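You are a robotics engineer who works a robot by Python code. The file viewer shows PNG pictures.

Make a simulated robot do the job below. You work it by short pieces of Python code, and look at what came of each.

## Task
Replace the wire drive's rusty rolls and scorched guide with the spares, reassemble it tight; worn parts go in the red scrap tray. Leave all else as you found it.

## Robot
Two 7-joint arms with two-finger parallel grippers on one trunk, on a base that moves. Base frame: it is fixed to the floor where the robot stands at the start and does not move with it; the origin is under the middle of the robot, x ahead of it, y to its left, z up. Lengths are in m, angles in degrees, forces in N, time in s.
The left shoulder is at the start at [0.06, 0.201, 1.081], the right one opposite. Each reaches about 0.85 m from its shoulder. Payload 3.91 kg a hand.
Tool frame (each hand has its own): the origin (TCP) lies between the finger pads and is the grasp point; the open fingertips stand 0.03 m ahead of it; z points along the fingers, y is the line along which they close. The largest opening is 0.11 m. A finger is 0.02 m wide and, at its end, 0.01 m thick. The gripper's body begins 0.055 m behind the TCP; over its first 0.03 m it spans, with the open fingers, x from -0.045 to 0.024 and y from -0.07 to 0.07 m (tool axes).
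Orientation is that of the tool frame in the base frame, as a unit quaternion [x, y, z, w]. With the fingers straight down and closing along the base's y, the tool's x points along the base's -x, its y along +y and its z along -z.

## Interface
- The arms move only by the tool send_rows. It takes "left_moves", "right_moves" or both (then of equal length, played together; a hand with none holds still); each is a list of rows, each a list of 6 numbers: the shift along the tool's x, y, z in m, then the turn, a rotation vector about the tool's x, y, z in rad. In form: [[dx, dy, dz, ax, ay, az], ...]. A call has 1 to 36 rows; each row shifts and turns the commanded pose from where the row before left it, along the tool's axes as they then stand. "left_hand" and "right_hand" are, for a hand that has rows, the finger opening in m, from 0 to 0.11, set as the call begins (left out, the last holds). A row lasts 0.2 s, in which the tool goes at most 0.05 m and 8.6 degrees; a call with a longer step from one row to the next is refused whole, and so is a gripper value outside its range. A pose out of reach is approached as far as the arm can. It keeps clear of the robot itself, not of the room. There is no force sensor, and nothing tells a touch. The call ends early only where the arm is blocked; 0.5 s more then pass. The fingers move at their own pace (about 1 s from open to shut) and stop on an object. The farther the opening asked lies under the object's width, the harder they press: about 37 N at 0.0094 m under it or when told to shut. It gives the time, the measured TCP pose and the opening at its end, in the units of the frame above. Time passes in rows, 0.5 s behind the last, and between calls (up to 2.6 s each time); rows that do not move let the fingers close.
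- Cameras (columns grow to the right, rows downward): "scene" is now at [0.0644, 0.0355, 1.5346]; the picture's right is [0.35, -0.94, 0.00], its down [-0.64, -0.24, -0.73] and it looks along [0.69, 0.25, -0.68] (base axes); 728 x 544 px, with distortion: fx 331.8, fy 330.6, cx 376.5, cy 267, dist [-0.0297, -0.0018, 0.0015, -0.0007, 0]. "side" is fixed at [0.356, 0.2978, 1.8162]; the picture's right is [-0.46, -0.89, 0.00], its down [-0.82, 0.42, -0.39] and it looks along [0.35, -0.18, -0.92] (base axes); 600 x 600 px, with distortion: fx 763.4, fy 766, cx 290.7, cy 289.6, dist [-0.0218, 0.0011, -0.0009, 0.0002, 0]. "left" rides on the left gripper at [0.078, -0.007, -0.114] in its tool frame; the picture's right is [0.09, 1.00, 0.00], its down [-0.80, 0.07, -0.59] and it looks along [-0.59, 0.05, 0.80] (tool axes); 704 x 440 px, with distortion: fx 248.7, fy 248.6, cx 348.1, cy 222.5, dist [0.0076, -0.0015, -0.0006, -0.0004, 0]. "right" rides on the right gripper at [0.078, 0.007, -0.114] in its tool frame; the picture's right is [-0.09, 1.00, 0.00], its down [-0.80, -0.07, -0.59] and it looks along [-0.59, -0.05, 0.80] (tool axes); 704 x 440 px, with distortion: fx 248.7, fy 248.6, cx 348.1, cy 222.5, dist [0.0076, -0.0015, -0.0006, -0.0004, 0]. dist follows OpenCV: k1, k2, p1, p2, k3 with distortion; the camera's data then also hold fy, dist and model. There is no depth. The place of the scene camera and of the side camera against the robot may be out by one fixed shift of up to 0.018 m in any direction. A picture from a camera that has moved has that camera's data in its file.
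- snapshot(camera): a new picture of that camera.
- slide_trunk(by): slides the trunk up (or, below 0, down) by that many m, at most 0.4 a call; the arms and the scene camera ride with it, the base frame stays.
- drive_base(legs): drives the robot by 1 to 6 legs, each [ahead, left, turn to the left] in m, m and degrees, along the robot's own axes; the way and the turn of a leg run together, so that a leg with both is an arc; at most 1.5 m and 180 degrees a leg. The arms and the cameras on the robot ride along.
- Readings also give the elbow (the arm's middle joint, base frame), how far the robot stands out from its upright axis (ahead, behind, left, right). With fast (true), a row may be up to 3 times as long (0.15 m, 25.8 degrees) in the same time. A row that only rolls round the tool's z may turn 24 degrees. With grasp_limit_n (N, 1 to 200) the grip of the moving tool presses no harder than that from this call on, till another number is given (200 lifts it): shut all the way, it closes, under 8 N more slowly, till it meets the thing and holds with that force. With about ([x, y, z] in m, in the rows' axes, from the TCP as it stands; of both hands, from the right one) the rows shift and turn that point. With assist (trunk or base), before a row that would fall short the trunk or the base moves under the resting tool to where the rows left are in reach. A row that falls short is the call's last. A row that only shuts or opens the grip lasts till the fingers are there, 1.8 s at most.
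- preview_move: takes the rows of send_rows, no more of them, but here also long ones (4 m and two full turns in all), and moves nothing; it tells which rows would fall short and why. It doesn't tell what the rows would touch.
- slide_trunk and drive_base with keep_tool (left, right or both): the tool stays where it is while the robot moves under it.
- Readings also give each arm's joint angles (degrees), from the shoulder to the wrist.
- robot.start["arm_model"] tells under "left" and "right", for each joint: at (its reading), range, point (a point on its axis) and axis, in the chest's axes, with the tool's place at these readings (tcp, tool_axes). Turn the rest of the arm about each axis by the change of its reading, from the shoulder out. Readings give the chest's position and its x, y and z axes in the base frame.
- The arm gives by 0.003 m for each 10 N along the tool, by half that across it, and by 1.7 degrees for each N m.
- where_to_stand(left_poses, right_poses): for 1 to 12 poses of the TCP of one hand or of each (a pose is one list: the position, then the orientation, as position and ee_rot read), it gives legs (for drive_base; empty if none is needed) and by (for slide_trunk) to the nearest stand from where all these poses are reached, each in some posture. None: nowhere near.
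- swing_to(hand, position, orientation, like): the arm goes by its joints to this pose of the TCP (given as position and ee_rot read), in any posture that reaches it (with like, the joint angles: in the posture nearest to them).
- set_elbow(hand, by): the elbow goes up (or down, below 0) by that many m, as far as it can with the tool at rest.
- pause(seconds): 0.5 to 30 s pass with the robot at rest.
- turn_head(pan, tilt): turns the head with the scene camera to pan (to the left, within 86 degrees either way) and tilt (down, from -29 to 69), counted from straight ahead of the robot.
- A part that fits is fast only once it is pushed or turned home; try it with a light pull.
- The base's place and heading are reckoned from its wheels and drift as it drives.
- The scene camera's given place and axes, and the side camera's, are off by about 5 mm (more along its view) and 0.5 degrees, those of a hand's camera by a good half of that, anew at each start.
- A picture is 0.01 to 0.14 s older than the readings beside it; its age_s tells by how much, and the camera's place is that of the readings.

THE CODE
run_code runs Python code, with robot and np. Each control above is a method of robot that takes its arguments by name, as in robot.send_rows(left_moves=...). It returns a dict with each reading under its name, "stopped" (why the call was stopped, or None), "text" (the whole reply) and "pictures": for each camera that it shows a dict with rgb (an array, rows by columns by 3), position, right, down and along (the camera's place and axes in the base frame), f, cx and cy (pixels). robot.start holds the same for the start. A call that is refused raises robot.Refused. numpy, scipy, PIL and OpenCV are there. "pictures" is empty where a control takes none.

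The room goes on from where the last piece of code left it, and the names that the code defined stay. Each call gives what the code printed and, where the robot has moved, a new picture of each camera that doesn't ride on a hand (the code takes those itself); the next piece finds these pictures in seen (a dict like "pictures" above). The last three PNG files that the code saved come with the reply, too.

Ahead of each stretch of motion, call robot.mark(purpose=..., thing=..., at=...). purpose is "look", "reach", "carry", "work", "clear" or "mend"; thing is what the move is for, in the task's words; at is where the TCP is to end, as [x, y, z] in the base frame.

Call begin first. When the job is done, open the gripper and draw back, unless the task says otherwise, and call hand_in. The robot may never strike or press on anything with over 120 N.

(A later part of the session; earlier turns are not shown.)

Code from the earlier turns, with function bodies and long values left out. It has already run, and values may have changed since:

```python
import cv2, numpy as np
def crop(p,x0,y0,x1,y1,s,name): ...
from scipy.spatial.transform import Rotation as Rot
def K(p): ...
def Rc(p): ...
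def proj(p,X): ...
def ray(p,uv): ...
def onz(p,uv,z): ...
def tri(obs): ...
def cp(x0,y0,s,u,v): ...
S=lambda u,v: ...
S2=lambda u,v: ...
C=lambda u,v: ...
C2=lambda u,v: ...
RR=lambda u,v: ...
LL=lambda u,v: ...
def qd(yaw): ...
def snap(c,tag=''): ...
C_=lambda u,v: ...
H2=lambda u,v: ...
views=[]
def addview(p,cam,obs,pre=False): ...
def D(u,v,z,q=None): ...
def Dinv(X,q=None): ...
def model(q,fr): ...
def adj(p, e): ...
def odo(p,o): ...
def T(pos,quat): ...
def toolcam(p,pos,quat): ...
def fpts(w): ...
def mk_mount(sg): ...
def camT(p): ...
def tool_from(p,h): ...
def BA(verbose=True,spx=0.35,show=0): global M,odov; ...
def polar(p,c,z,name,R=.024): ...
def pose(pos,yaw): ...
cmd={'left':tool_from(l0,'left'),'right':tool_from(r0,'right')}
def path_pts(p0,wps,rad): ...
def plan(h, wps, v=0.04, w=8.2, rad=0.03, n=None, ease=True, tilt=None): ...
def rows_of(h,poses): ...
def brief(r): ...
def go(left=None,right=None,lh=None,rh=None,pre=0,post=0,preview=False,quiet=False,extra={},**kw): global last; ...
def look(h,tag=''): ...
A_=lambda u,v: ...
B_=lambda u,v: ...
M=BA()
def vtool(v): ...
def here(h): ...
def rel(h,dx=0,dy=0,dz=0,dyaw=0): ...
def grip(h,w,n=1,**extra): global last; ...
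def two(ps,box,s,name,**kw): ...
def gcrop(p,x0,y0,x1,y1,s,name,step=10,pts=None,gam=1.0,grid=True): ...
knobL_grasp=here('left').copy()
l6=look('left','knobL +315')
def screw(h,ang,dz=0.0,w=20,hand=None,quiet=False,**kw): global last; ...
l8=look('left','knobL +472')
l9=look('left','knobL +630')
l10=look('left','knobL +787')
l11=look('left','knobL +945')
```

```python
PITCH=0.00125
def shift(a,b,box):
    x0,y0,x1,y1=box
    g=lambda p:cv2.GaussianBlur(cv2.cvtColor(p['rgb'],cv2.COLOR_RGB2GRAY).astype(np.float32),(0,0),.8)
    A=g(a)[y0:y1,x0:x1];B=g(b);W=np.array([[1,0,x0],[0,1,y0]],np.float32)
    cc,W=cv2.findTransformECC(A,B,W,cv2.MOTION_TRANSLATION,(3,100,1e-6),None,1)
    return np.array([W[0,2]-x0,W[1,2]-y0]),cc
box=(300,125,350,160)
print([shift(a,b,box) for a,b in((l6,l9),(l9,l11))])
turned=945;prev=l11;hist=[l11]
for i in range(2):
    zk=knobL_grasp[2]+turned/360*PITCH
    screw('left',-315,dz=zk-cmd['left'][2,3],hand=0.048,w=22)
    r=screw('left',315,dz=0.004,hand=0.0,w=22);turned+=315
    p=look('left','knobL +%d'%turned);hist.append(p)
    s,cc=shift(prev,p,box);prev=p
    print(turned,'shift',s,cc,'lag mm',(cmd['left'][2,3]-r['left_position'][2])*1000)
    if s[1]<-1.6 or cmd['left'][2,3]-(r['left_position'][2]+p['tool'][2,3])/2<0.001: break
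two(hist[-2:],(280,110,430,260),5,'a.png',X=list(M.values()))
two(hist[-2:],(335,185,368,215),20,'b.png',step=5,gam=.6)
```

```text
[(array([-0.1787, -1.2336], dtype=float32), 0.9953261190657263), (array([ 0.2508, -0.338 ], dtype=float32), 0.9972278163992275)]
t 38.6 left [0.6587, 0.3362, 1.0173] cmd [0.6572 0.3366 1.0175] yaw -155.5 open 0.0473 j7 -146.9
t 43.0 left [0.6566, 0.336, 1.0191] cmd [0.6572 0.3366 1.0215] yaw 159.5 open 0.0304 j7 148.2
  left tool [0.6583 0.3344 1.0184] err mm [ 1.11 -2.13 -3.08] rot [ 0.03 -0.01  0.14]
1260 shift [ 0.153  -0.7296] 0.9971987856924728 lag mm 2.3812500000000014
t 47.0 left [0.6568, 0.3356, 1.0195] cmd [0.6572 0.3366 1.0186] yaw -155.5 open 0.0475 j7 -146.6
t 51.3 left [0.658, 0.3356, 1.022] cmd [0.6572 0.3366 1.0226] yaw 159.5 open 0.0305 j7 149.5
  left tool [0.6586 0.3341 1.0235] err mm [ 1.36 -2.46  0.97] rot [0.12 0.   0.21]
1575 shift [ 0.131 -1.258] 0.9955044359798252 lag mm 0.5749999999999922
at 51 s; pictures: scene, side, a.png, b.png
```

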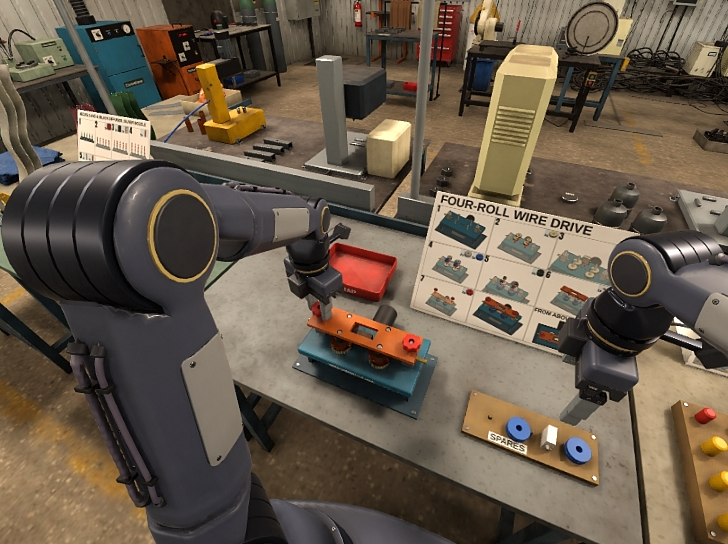

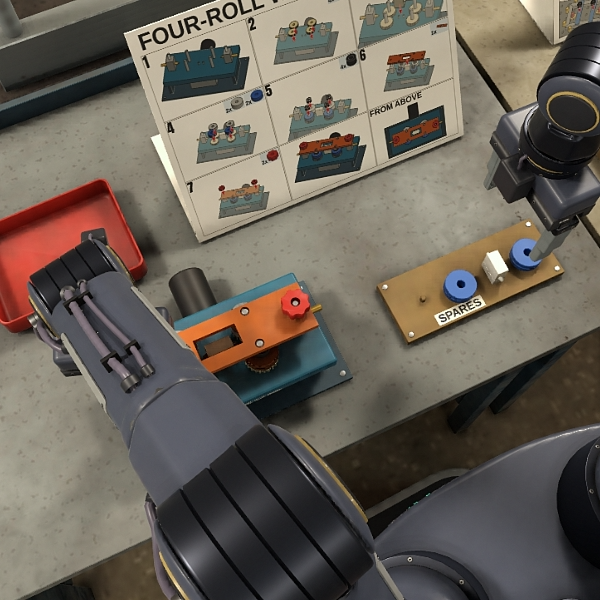

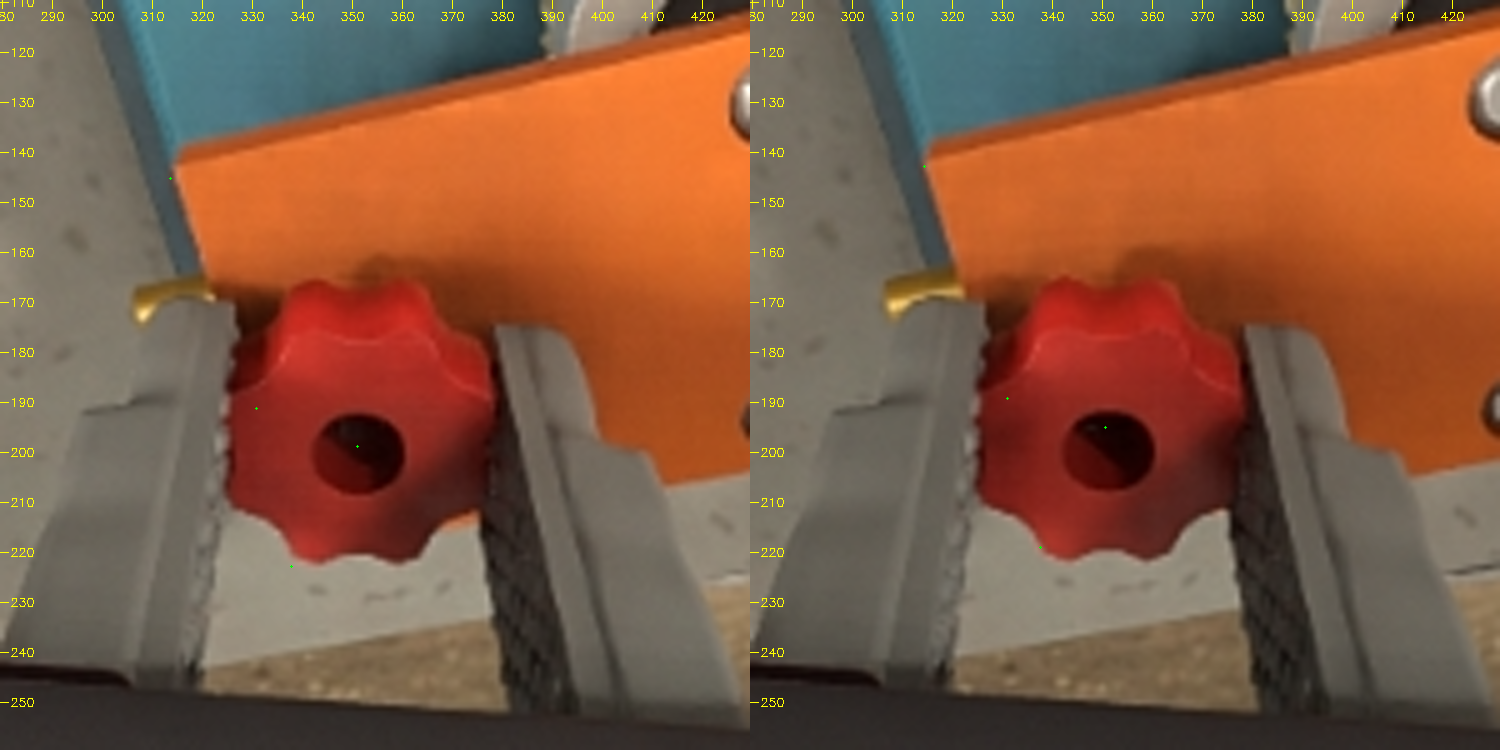

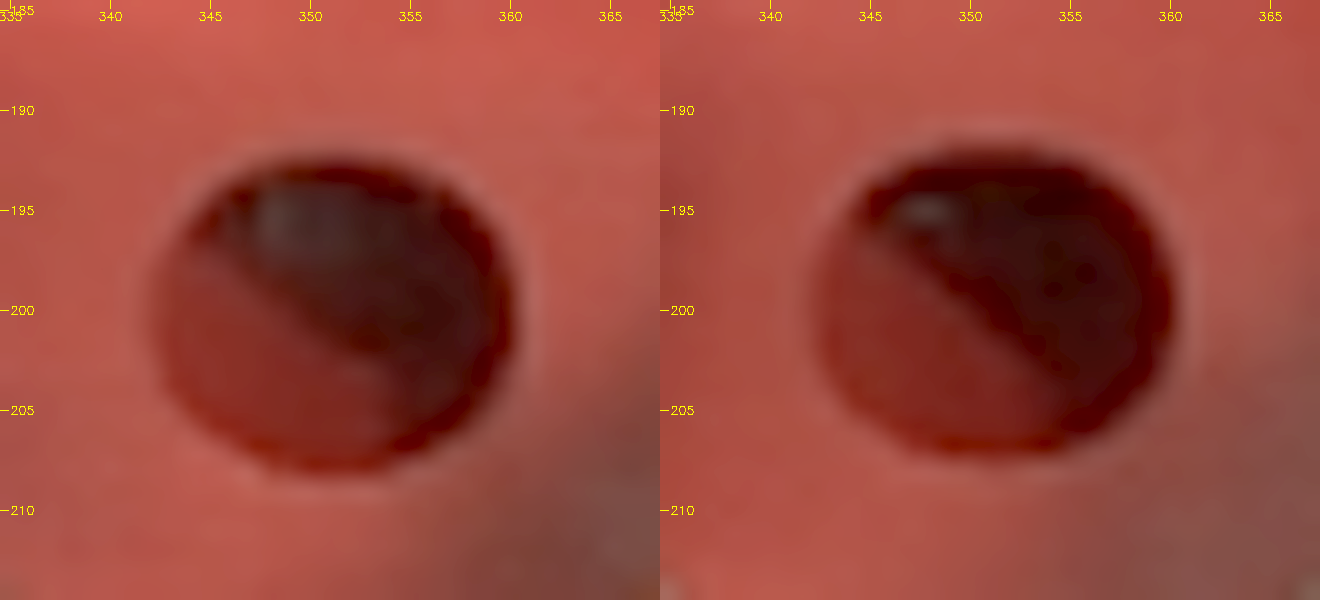

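```python
robot.mark(purpose="carry",thing="left knob, off its stud and onto the table",at=[0.68,0.47,0.894])
go(left=[rel('left',dz=0.006)],v=.004)
l12=look('left','knobL lift')
def ortho(p,x0,x1,y0,y1,z,res=.0005):
    xs=np.arange(x1,x0,-res);ys=np.arange(y1,y0,-res);Y,X=np.meshgrid(ys,xs)
    uv=proj(p,np.stack([X.ravel(),Y.ravel(),np.full(X.size,z)],1)).astype(np.float32).reshape(*X.shape,2)
    return cv2.remap(p['rgb'],uv[...,0],uv[...,1],cv2.INTER_CUBIC)
def hp(im):
    g=cv2.cvtColor(im,cv2.COLOR_RGB2GRAY).astype(np.float32);g=cv2.GaussianBlur(g,(0,0),2)-cv2.GaussianBlur(g,(0,0),10);return (g-g.mean())/g.std()
for a,b,reg in((0,4,(.53,.68,.42,.53)),(4,7,(.64,.76,.42,.53)),(0,5,(.51,.57,-.1,.1))):
    zs=np.arange(.852,.872,.0005)
    sc=[np.mean(hp(ortho(views[a]['pc'],*reg,z))*hp(ortho(views[b]['pc'],*reg,z))) for z in zs]
    print(a,b,zs[np.argmax(sc)],max(sc))
two([hist[-1],l12],(280,110,430,260),5,'a.png',X=list(M.values()))
```

```text
t 52.2 stopped None
  left [0.6564, 0.3339, 1.0277] cmd [0.6572 0.3366 1.0286] yaw 159.5 open 0.0305 j [-29.5, 22.3, -44.3, 100.6, -5.1, 58.9, 149.7]
  right [0.5972, -0.1015, 1.1093] cmd [ 0.6  -0.1   1.11] yaw 87.5 open 0.0854 j [-20.9, 10.3, 3.1, 104.9, -19.8, 74.3, -56.1]
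  left tool [0.6569 0.335  1.0298] err mm [-0.31 -1.57  1.22] rot [ 0.11  0.04 -0.09]
0 4 0.8544999999999997 0.9038176
4 7 0.8564999999999995 0.063873485
0 5 0.8574999999999994 0.9174693
at 52 s; pictures: scene, side, a.png
```

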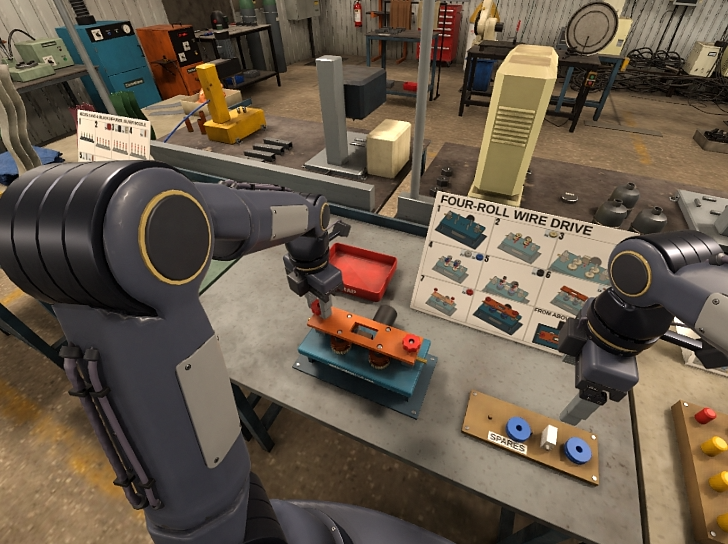

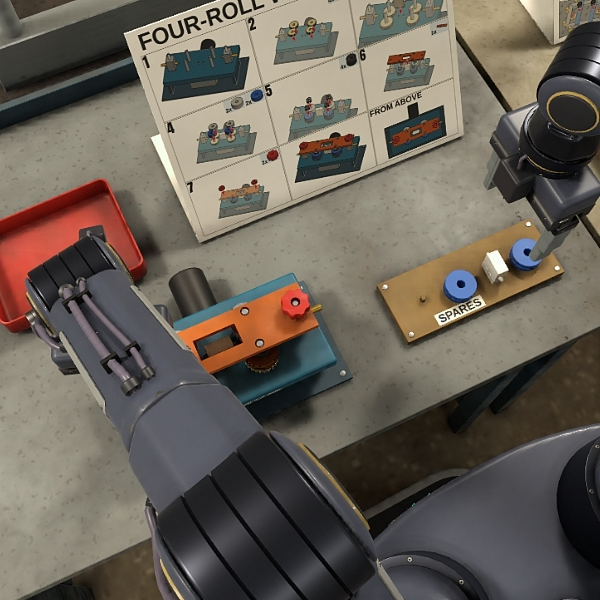

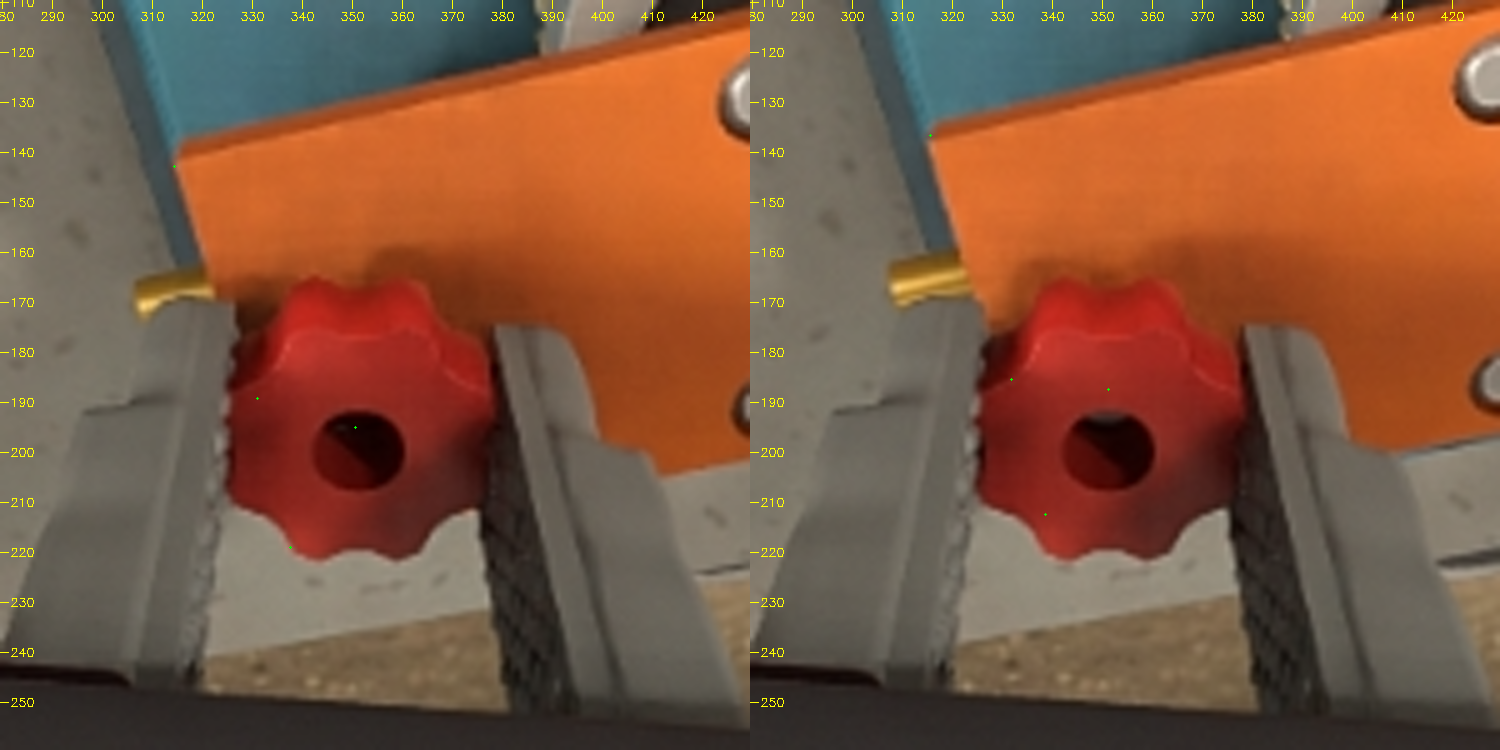

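```python
h0=here('left')
wp=[[h0[0],h0[1],1.055,152],[0.68,0.47,1.045,60],[0.68,0.47,0.905,2]]
go(left=wp,rad=0.035)
go(left=[[0.68,0.47,0.8895,2]],v=.008)
l13=look('left','knobL down')
crop(l13,0,0,704,440,2,'a.png')
crop(robot.snapshot(camera='scene')['pictures']['scene'],200,230,340,350,8,'b.png')
```

```text
t 57.0 stopped None
  left [0.6795, 0.4701, 0.9055] cmd [0.68  0.47  0.905] yaw 2.0 open 0.0305 j [17.5, 34.1, -13.7, 90.7, -13.6, 46.7, -17.8]
  right [0.5972, -0.1011, 1.1094] cmd [ 0.6  -0.1   1.11] yaw 87.5 open 0.0854 j [-20.9, 10.2, 3.1, 105.0, -19.8, 74.3, -56.1]
t 58.0 stopped None
  left [0.6791, 0.4692, 0.8916] cmd [0.68   0.47   0.8895] yaw 2.0 open 0.0305 j [18.1, 35.8, -13.7, 90.7, -13.5, 44.8, -17.8]
  right [0.5969, -0.1013, 1.1096] cmd [ 0.6  -0.1   1.11] yaw 87.5 open 0.0854 j [-20.9, 10.2, 3.1, 105.0, -19.8, 74.3, -56.1]
  left tool [0.679  0.4682 0.8923] err mm [-0.96 -1.75  2.76] rot [ 0.02 -0.34  0.22]
at 58 s; pictures: scene, side, a.png, b.png
```

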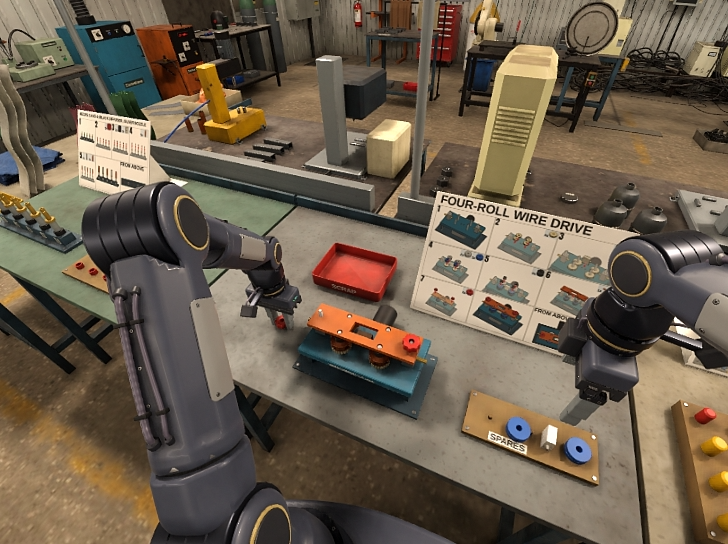

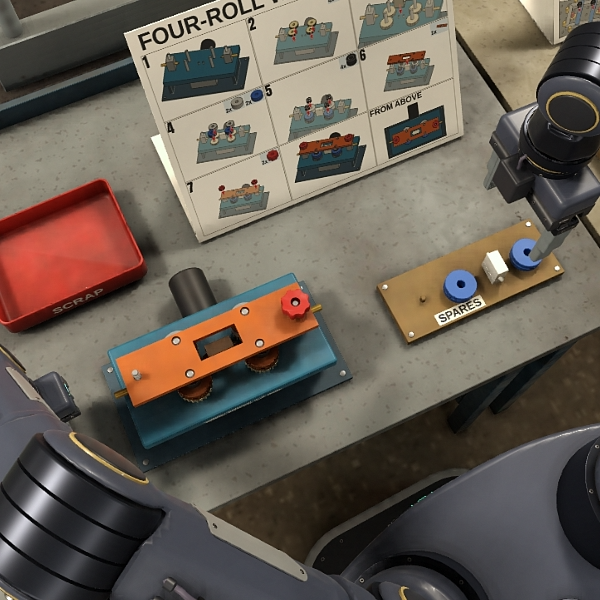

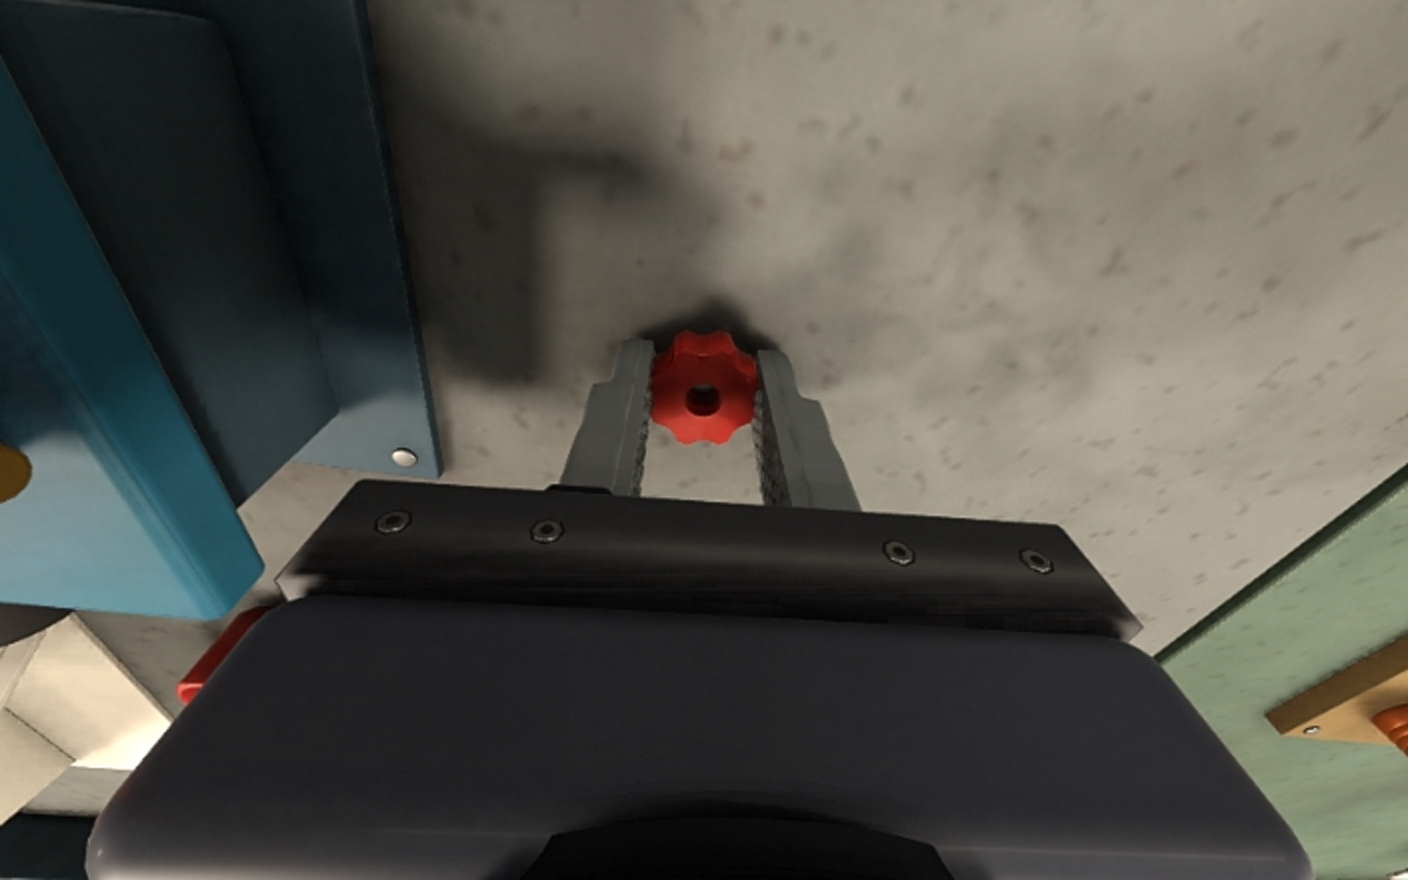

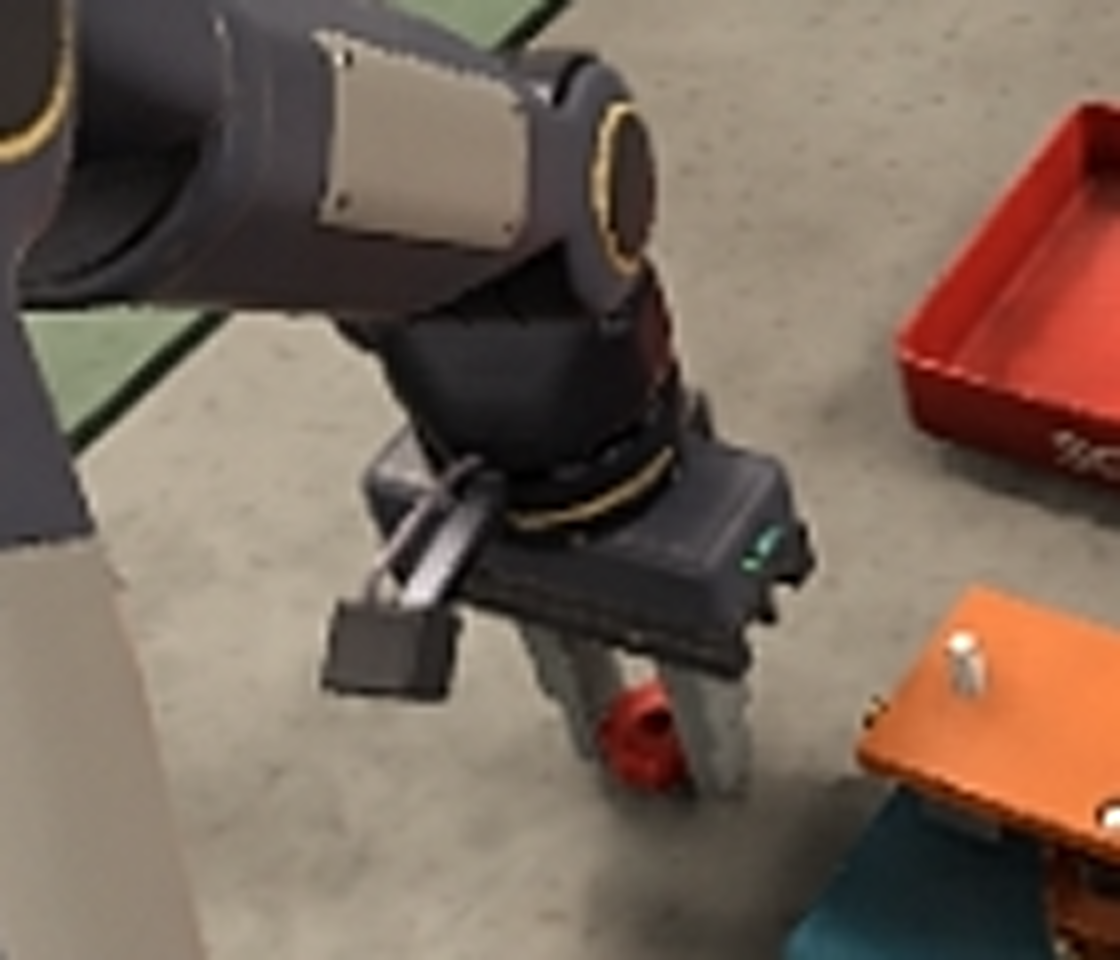

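```python
parkKL=here('left').copy();parkKL[2]=0.8915
wp=[[0.68,0.47,0.95,2],[0.675,0.45,1.065,-50],[0.6486,0.1413,1.06,-200.5]]
ps,_=plan('left',wp)
ps+= [pose([0.6486,0.1413,1.0142],-200.5)]+[pose([0.6486,0.1413,1.0142],-200.5+a) for a in(79,158,237,315)]
print(len(ps));print(robot.preview_move(left_moves=rows_of('left',ps))['text'])
robot.mark(purpose="clear",thing="left knob, set down on the table",at=[0.68,0.47,0.95])
grip('left',0.054)
robot.mark(purpose="reach",thing="right knob of the wire drive",at=[0.6486,0.1413,1.0142])
r=go(left=wp);print(r['text'])
l14=look('left','hover knobR')
gcrop(l14,150,20,450,260,5,'a.png',pts=proj(l14['pc'],list(M.values())))
```

```text
33
every row is in reach
t 58.7 stopped None
  left [0.6793, 0.47, 0.8901] cmd [0.68   0.47   0.8895] yaw 2.0 open 0.0545 j [18.2, 36.0, -13.6, 90.7, -13.5, 44.7, -17.8]
  right [0.5972, -0.1011, 1.1095] cmd [ 0.6  -0.1   1.11] yaw 87.5 open 0.0854 j [-20.9, 10.2, 3.1, 104.9, -19.8, 74.3, -56.1]
t 64.7 stopped None
  left [0.6492, 0.1381, 1.0598] cmd [0.6486 0.1413 1.06  ] yaw -200.5 open 0.0546 j [-0.8, 26.6, 30.1, 99.2, -32.5, 71.2, -156.9]
  right [0.5971, -0.1017, 1.1094] cmd [ 0.6  -0.1   1.11] yaw 87.5 open 0.0854 j [-20.9, 10.3, 3.1, 104.9, -19.8, 74.3, -56.1]
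time_s: 64.7
left_position: [0.6492, 0.1381, 1.0598]
left_ee_rot: [0.984, -0.178, 0.001, 0.0]
left_opening: 0.0546
left_joint angles: [-0.8, 26.6, 30.1, 99.2, -32.5, 71.2, -156.9]
left_elbow: [0.4326, 0.3453, 1.3667]
right_position: [0.5971, -0.1017, 1.1094]
right_ee_rot: [-0.69, 0.724, 0.0, -0.001]
right_opening: 0.0854
right_joint angles: [-20.9, 10.3, 3.1, 104.9, -19.8, 74.3, -56.1]
right_elbow: [0.3405, -0.2553, 1.3992]
left joints allow a turn about the tool's z of: [40.0, -360.0]
trunk travel left (down, up): [-0.525, 0.065]
robot x, y, heading: [0.2199, 0.0403, -0.2]
stands out: [0.528, 0.287, 0.378, 0.366]
chest position: [0.2248, 0.0392, 1.0818]
chest axes: [[1.0, 0.0026, -0.0015], [-0.0026, 1.0, 0.0], [0.0015, 0.0, 1.0]]
head pan, tilt: [20.3, 42.9]
  left tool [0.6496 0.1381 1.0591] err mm [ 0.98 -3.21 -0.86] rot [ 0.02 -0.21 -0.  ]
at 65 s; pictures: scene, side, a.png
```

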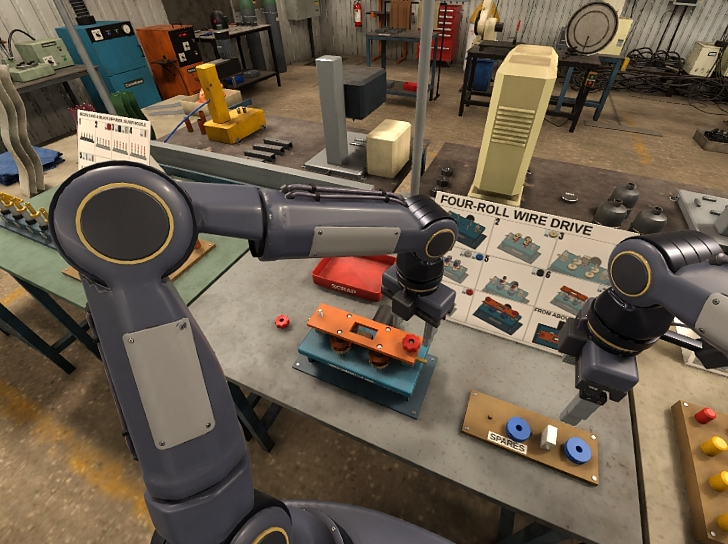

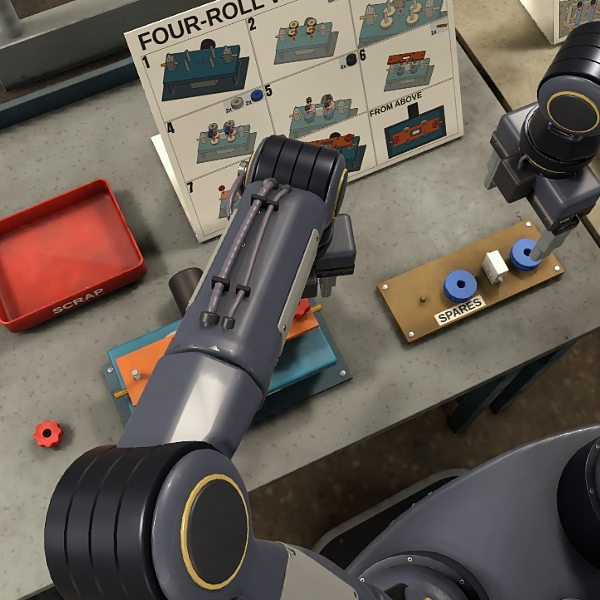

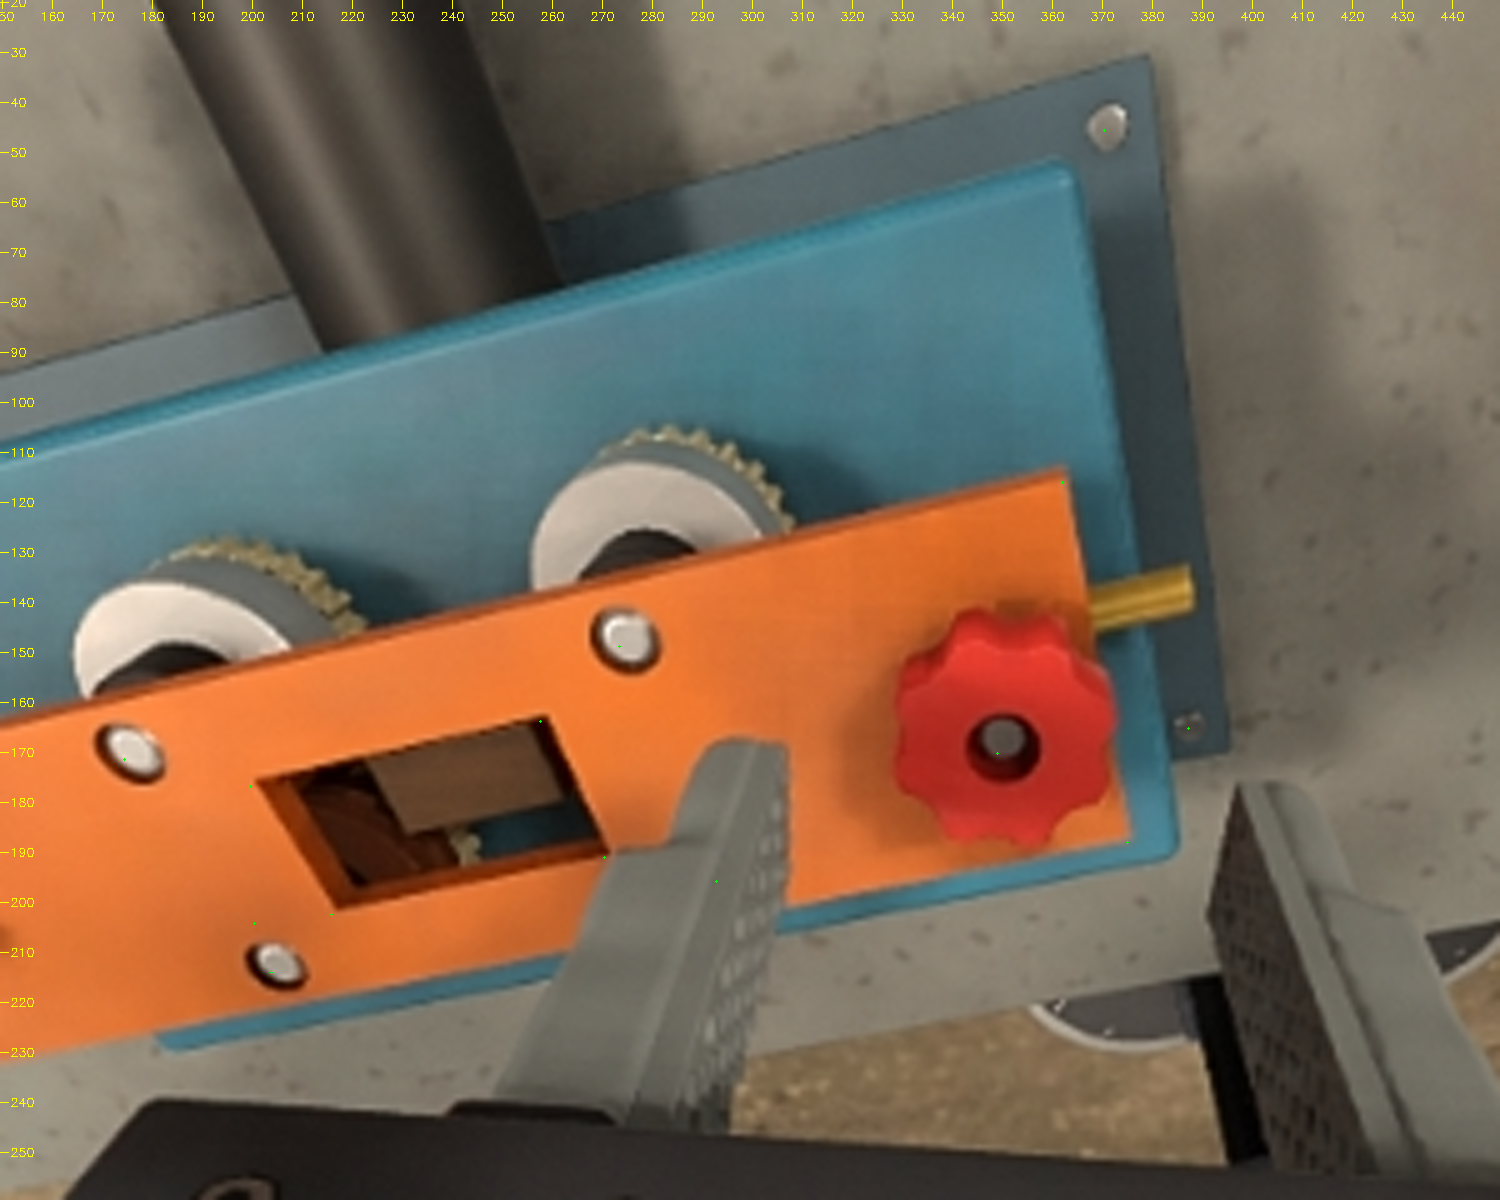

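```python
A_=lambda u,v:cp(150,20,5,u,v)
addview(l14,'left',dict(boltBR=A_(1107,127),boltFR=A_(1188,726),knobR=A_(1003,747),pBR=A_(626,640),pBL=A_(130,753),pFL=A_(277,965),plBR=A_(1068,477),plFR=A_(1133,838),wBL=A_(255,779),wBR=A_(547,715),wFL=A_(336,909),wFR=A_(610,851)))
M=BA(show=7)
t=vtool(views[-1]);print(t[:3,3],(np.linalg.inv(t)@np.r_[M['knobR'],1]),M['knobR']-t[:3,3], (Rot.from_matrix(t[:3,:3]@cmd['left'][:3,:3].T)).as_rotvec(degrees=True))
```

```text
7 left rms 0.29 e [-0.12 -0.61 -0.08] [ 0.06 -0.06 -0.04] {'plBL': [-0.2, 0.9]}
8 right rms 0.17 e [-0.1  -0.1  -0.12] [ 0.03 -0.02 -0.01] {}
9 left rms 0.18 e [-0.47  0.47 -0.27] [-0.03 -0.   -0.04] {}
{'cx': 0.6528, 'cy': 0.2371, 'yaw': -2.5324, 'bx': 0.0649, 'by': 0.135, 'bz': 0.8644, 'px': 0.0214, 'py': 0.043, 'pz': 0.981, 'ky': 0.0979, 'kz': 1.0009, 'lx': 0.0297, 'ly': 0.1141, 'wx': 0.0127, 'wy': 0.0258, 'sx': 0.6179, 'sy': -0.1117, 'syaw': -2.4201, 'sbx': 0.0369, 'sby': 0.1122, 'sbz': 0.8703}
{'rollA': array([ 0.6124, -0.0878,  0.8849]), 'rollB': array([ 0.6102, -0.192 ,  0.886 ])}
{'side': (array([ 5.4, -3. ,  8.6]), array([-0.02, -0.17,  0.2 ])), 'scene': (array([ 5.4,  1.8, 15.6]), array([-0.37, -0.38,  0.01])), 'left': (array([-2.5,  0.4,  3.9]), array([ 0.07,  0.25, -0.02])), 'right': (array([ 0.1, -3.6,  1.1]), array([-0.1 , -0.02, -0.23]))} [ 0.0027 -0.0013  0.001 ]
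left [[0.5, 0.2], [0.4, 0.2], [0.3, -0.1], [-0.1, 0.1]]
right [[0.3, 0.7], [0.2, -0.4], [-0.0, 0.0], [-0.3, 0.0]]
[0.6494 0.1386 1.0597] [-0.0013 -0.0002  0.0588  1.    ] [-0.001   0.0007 -0.0588] [ 0.0503 -0.1825  0.0316]
at 65 s; pictures: none, as the robot has not moved
```

```python
w=rel('left',-.0009,.0007);w[2]=1.0142
go(left=[w],v=.02,quiet=True)
l15=look('left','at knobR')
knobR_grasp=here('left').copy()
robot.mark(purpose="work",thing="right knob of the wire drive (unscrew)",at=w[:3].tolist())
r=screw('left',315,dz=0.0011,hand=0.0,w=22);print(r['left_joint angles'],r['left_elbow'])
l16=look('left','knobR +315')
two([l15,l16],(280,110,430,260),5,'a.png',X=list(M.values()))
two([l15,l16],(335,185,368,215),20,'b.png',step=5,gam=.6)
```

```text
left tool [0.6487 0.1409 1.0137] err mm [ 0.97 -1.1  -0.55] rot [ 0.23 -0.1   0.01]
t 70.2 left [0.6492, 0.1406, 1.0151] cmd [0.6477 0.142  1.0153] yaw 114.5 open 0.0306 j7 129.1
[-50.8, 32.9, -39.3, 103.2, 0.7, 55.8, 129.1] [0.3955, 0.2028, 1.3952]
  left tool [0.6491 0.1402 1.015 ] err mm [ 1.41 -1.76 -0.34] rot [ 0.23 -0.03 -0.12]
at 70 s; pictures: scene, side, a.png, b.png
```

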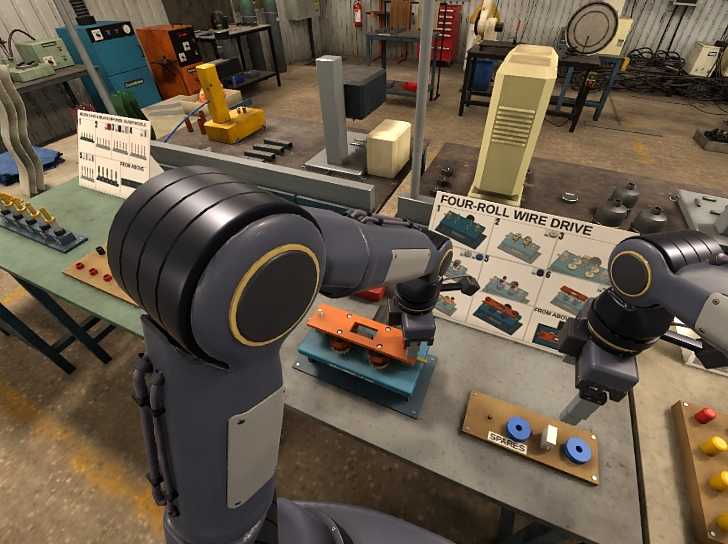

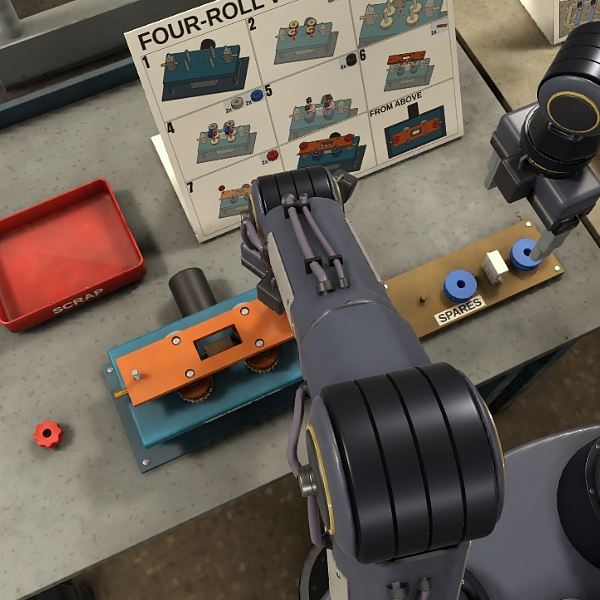

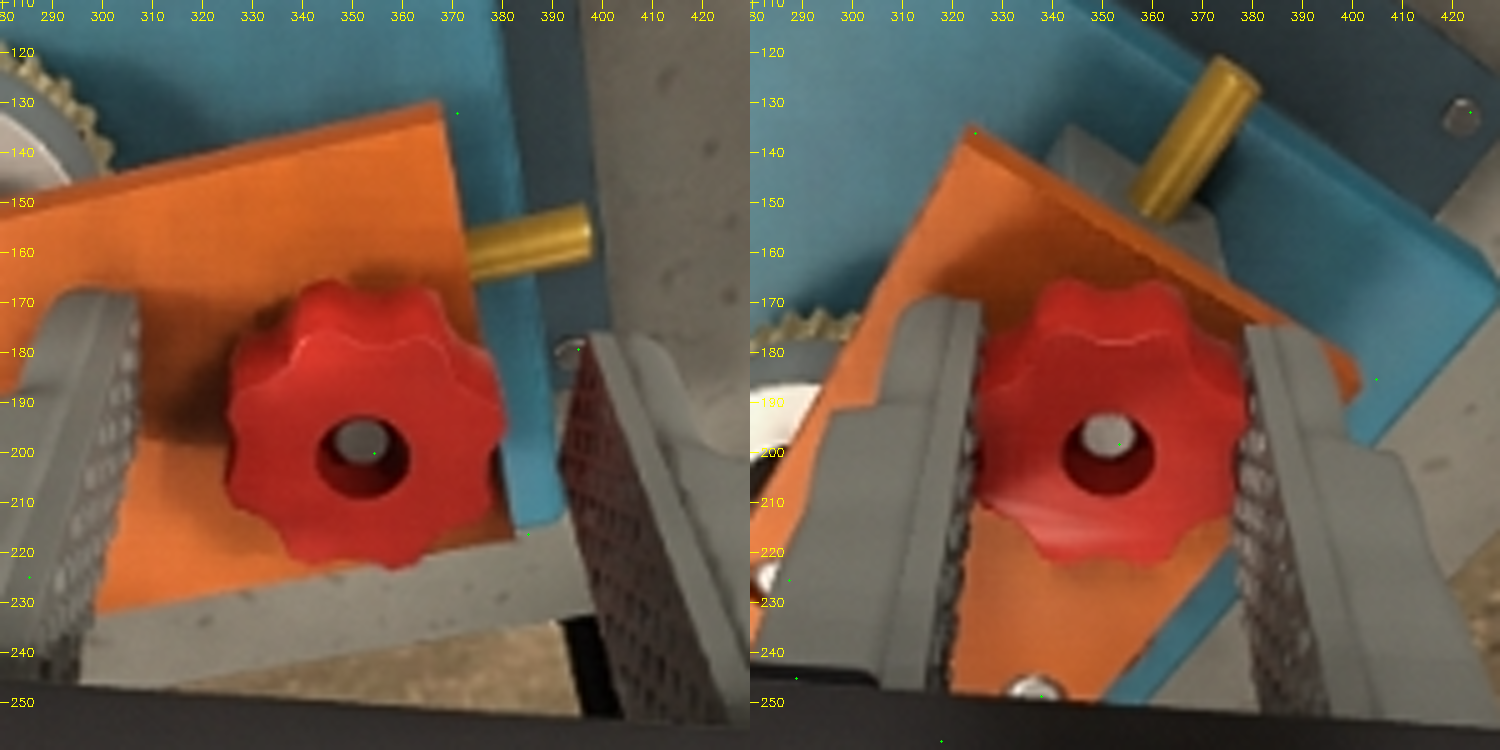

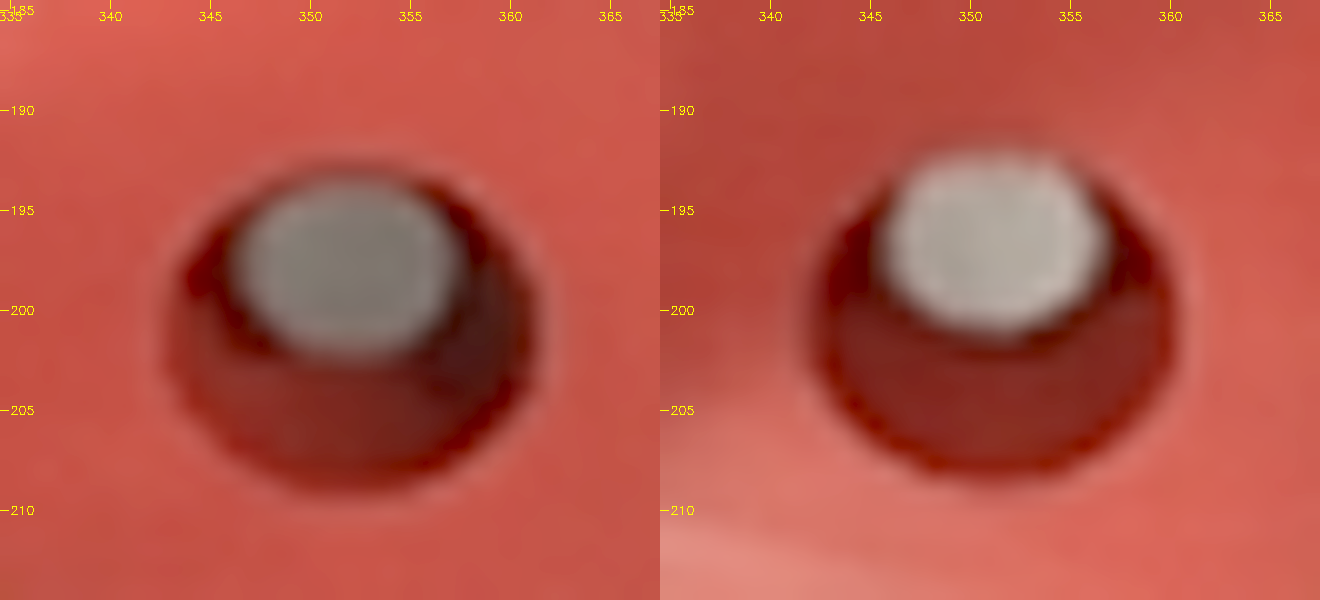

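```python
for i in range(3):
    screw('left',-315,hand=0.048,w=22)
    screw('left',315,dz=0.0011,hand=0.0,w=22)
l17=look('left','knobR +1260')
screw('left',-315,hand=0.048,w=22)
r=screw('left',202.5,dz=0.004,hand=0.0,w=22)
l18=look('left','knobR +1462')
two([l17,l18],(280,110,430,260),5,'a.png',X=list(M.values()))
two([l17,l18],(335,185,368,215),20,'b.png',step=5,gam=.6)
```

```text
t 74.6 left [0.6487, 0.1404, 1.0153] cmd [0.6477 0.142  1.0153] yaw -200.5 open 0.0478 j7 -154.0
t 78.9 left [0.6482, 0.1405, 1.0167] cmd [0.6477 0.142  1.0164] yaw 114.5 open 0.0307 j7 129.6
t 83.2 left [0.6481, 0.1412, 1.0158] cmd [0.6477 0.142  1.0164] yaw -200.5 open 0.0473 j7 -154.3
t 87.4 left [0.6482, 0.1399, 1.0176] cmd [0.6477 0.142  1.0175] yaw 114.5 open 0.0308 j7 130.2
t 91.6 left [0.648, 0.1394, 1.0172] cmd [0.6477 0.142  1.0175] yaw -200.5 open 0.0476 j7 -154.3
t 95.9 left [0.6487, 0.1416, 1.0184] cmd [0.6477 0.142  1.0186] yaw 114.5 open 0.0306 j7 130.7
  left tool [0.6486 0.14   1.0195] err mm [ 0.92 -2.03  0.87] rot [ 0.15 -0.01  0.18]
t 100.2 left [0.6485, 0.1412, 1.0179] cmd [0.6477 0.142  1.0186] yaw -200.5 open 0.0474 j7 -154.4
t 104.2 left [0.6482, 0.1402, 1.0226] cmd [0.6477 0.142  1.0226] yaw 2.0 open 0.0303 j7 32.3
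  left tool [0.6489 0.1402 1.022 ] err mm [ 1.19 -1.8  -0.55] rot [ 0.09 -0.25  0.01]
at 104 s; pictures: scene, side, a.png, b.png
```

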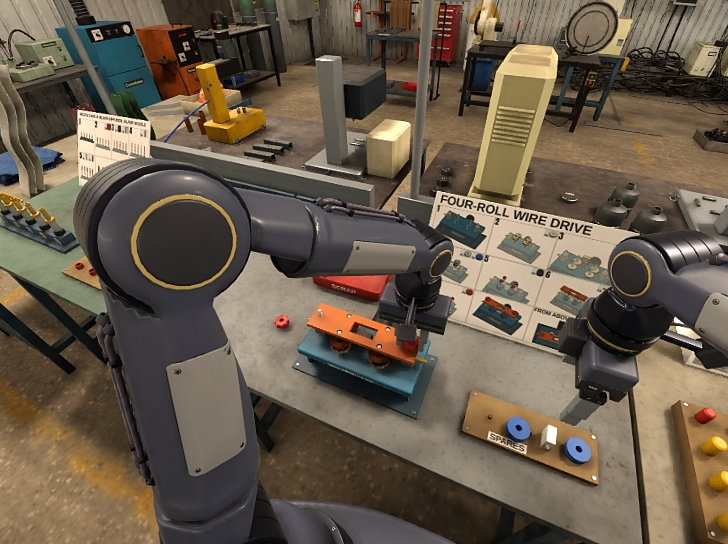

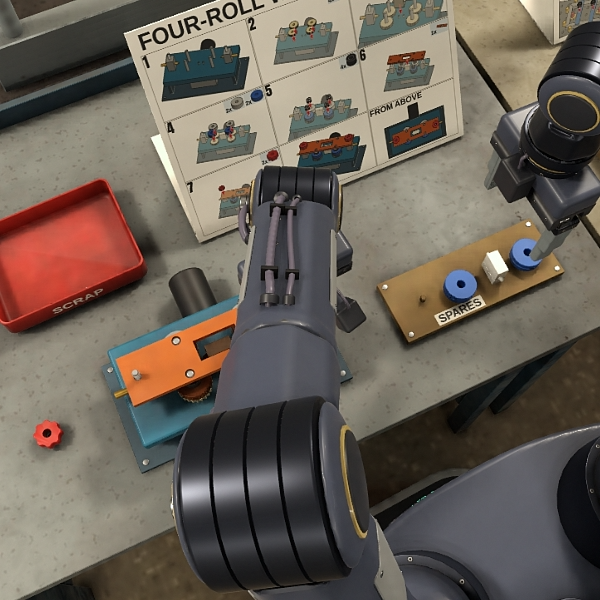

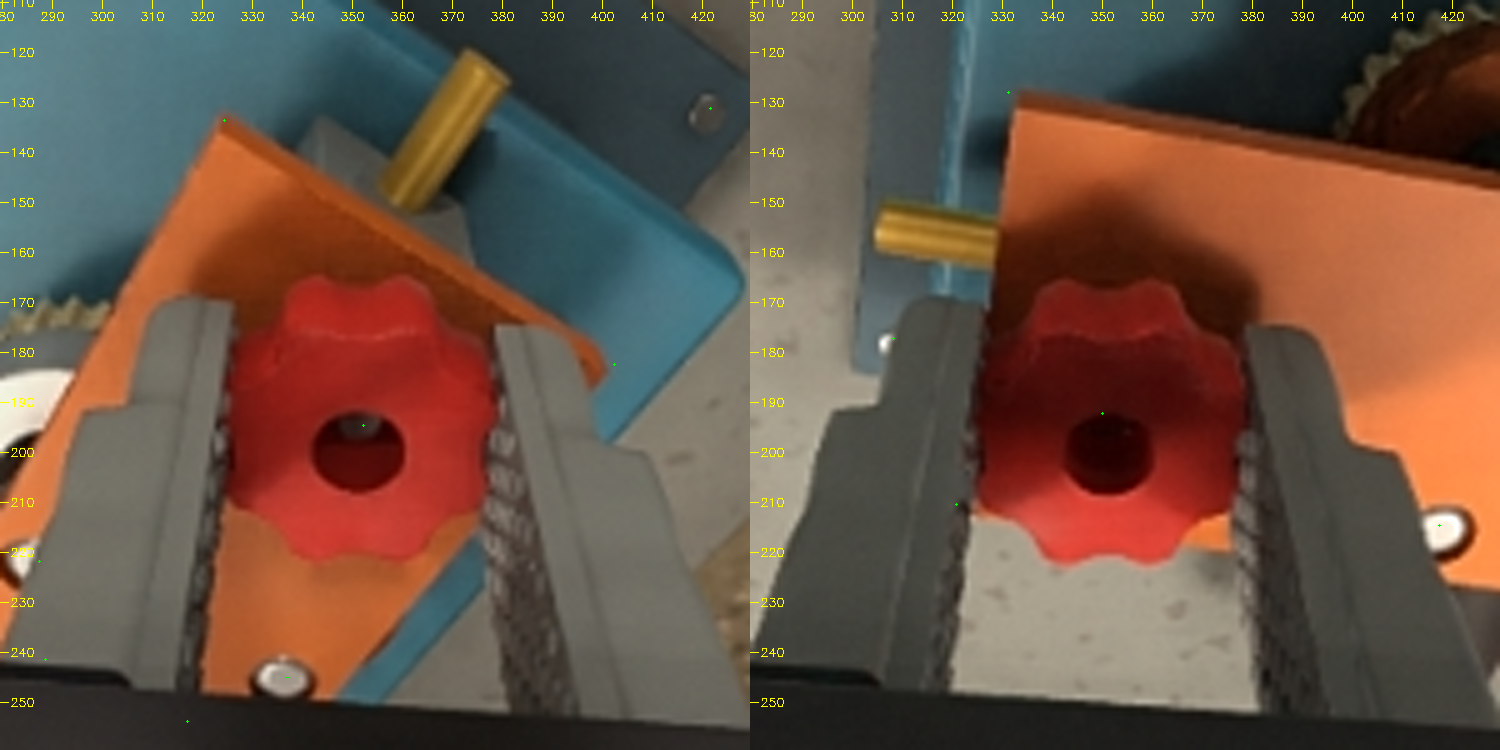

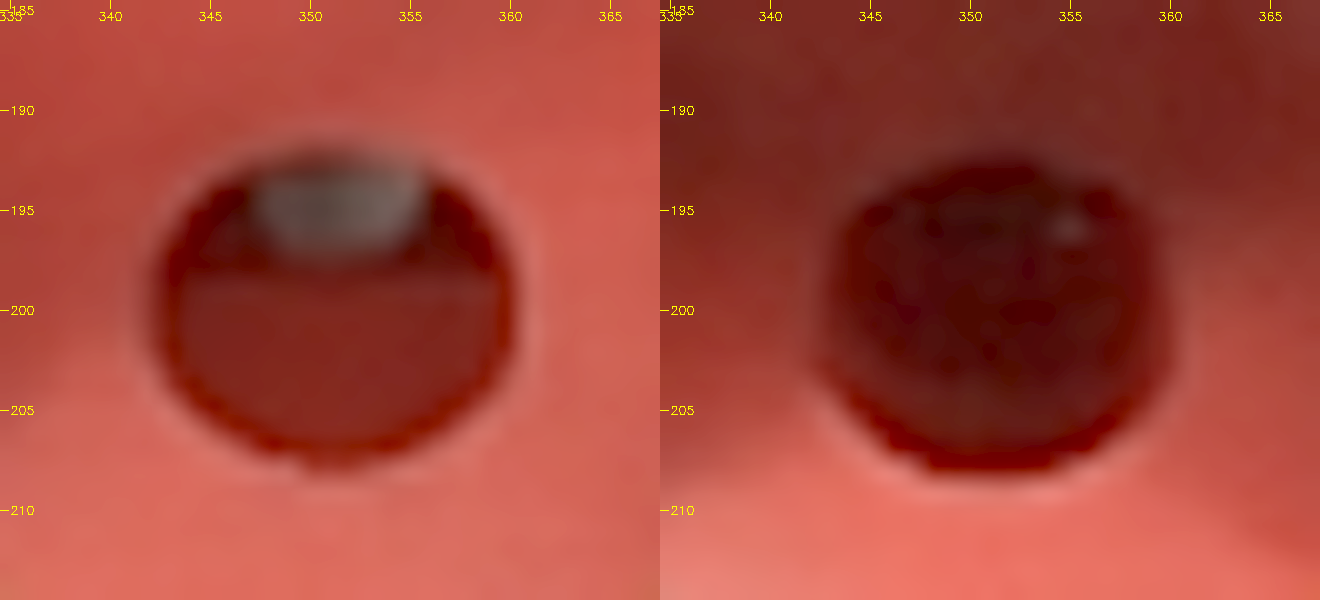

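```python
robot.mark(purpose="carry",thing="right knob, off its stud and onto the table",at=[0.615,0.47,0.891])
r=go(left=[rel('left',dz=0.006,dyaw=8)],v=.004,quiet=True)
p=look('left','knobR lift');lag=cmd['left'][2,3]-(r['left_position'][2]+p['tool'][2,3])/2;print('lag',lag)
if lag<0.002:
    h0=here('left')
    go(left=[[h0[0],h0[1],1.065,10],[0.615,0.47,1.06,2],[0.615,0.47,0.905,2]],rad=0.035)
    go(left=[[0.615,0.47,0.891,2]],v=.008)
    parkKR=here('left').copy()
    l19=look('left','knobR down')
    crop(l19,0,0,704,440,2,'a.png')
```

```text
left tool [0.6472 0.14   1.0263] err mm [-0.47 -2.03 -2.31] rot [-0.03 -0.16 -0.34]
lag 0.002352920018524607
at 105 s; pictures: scene, side
```

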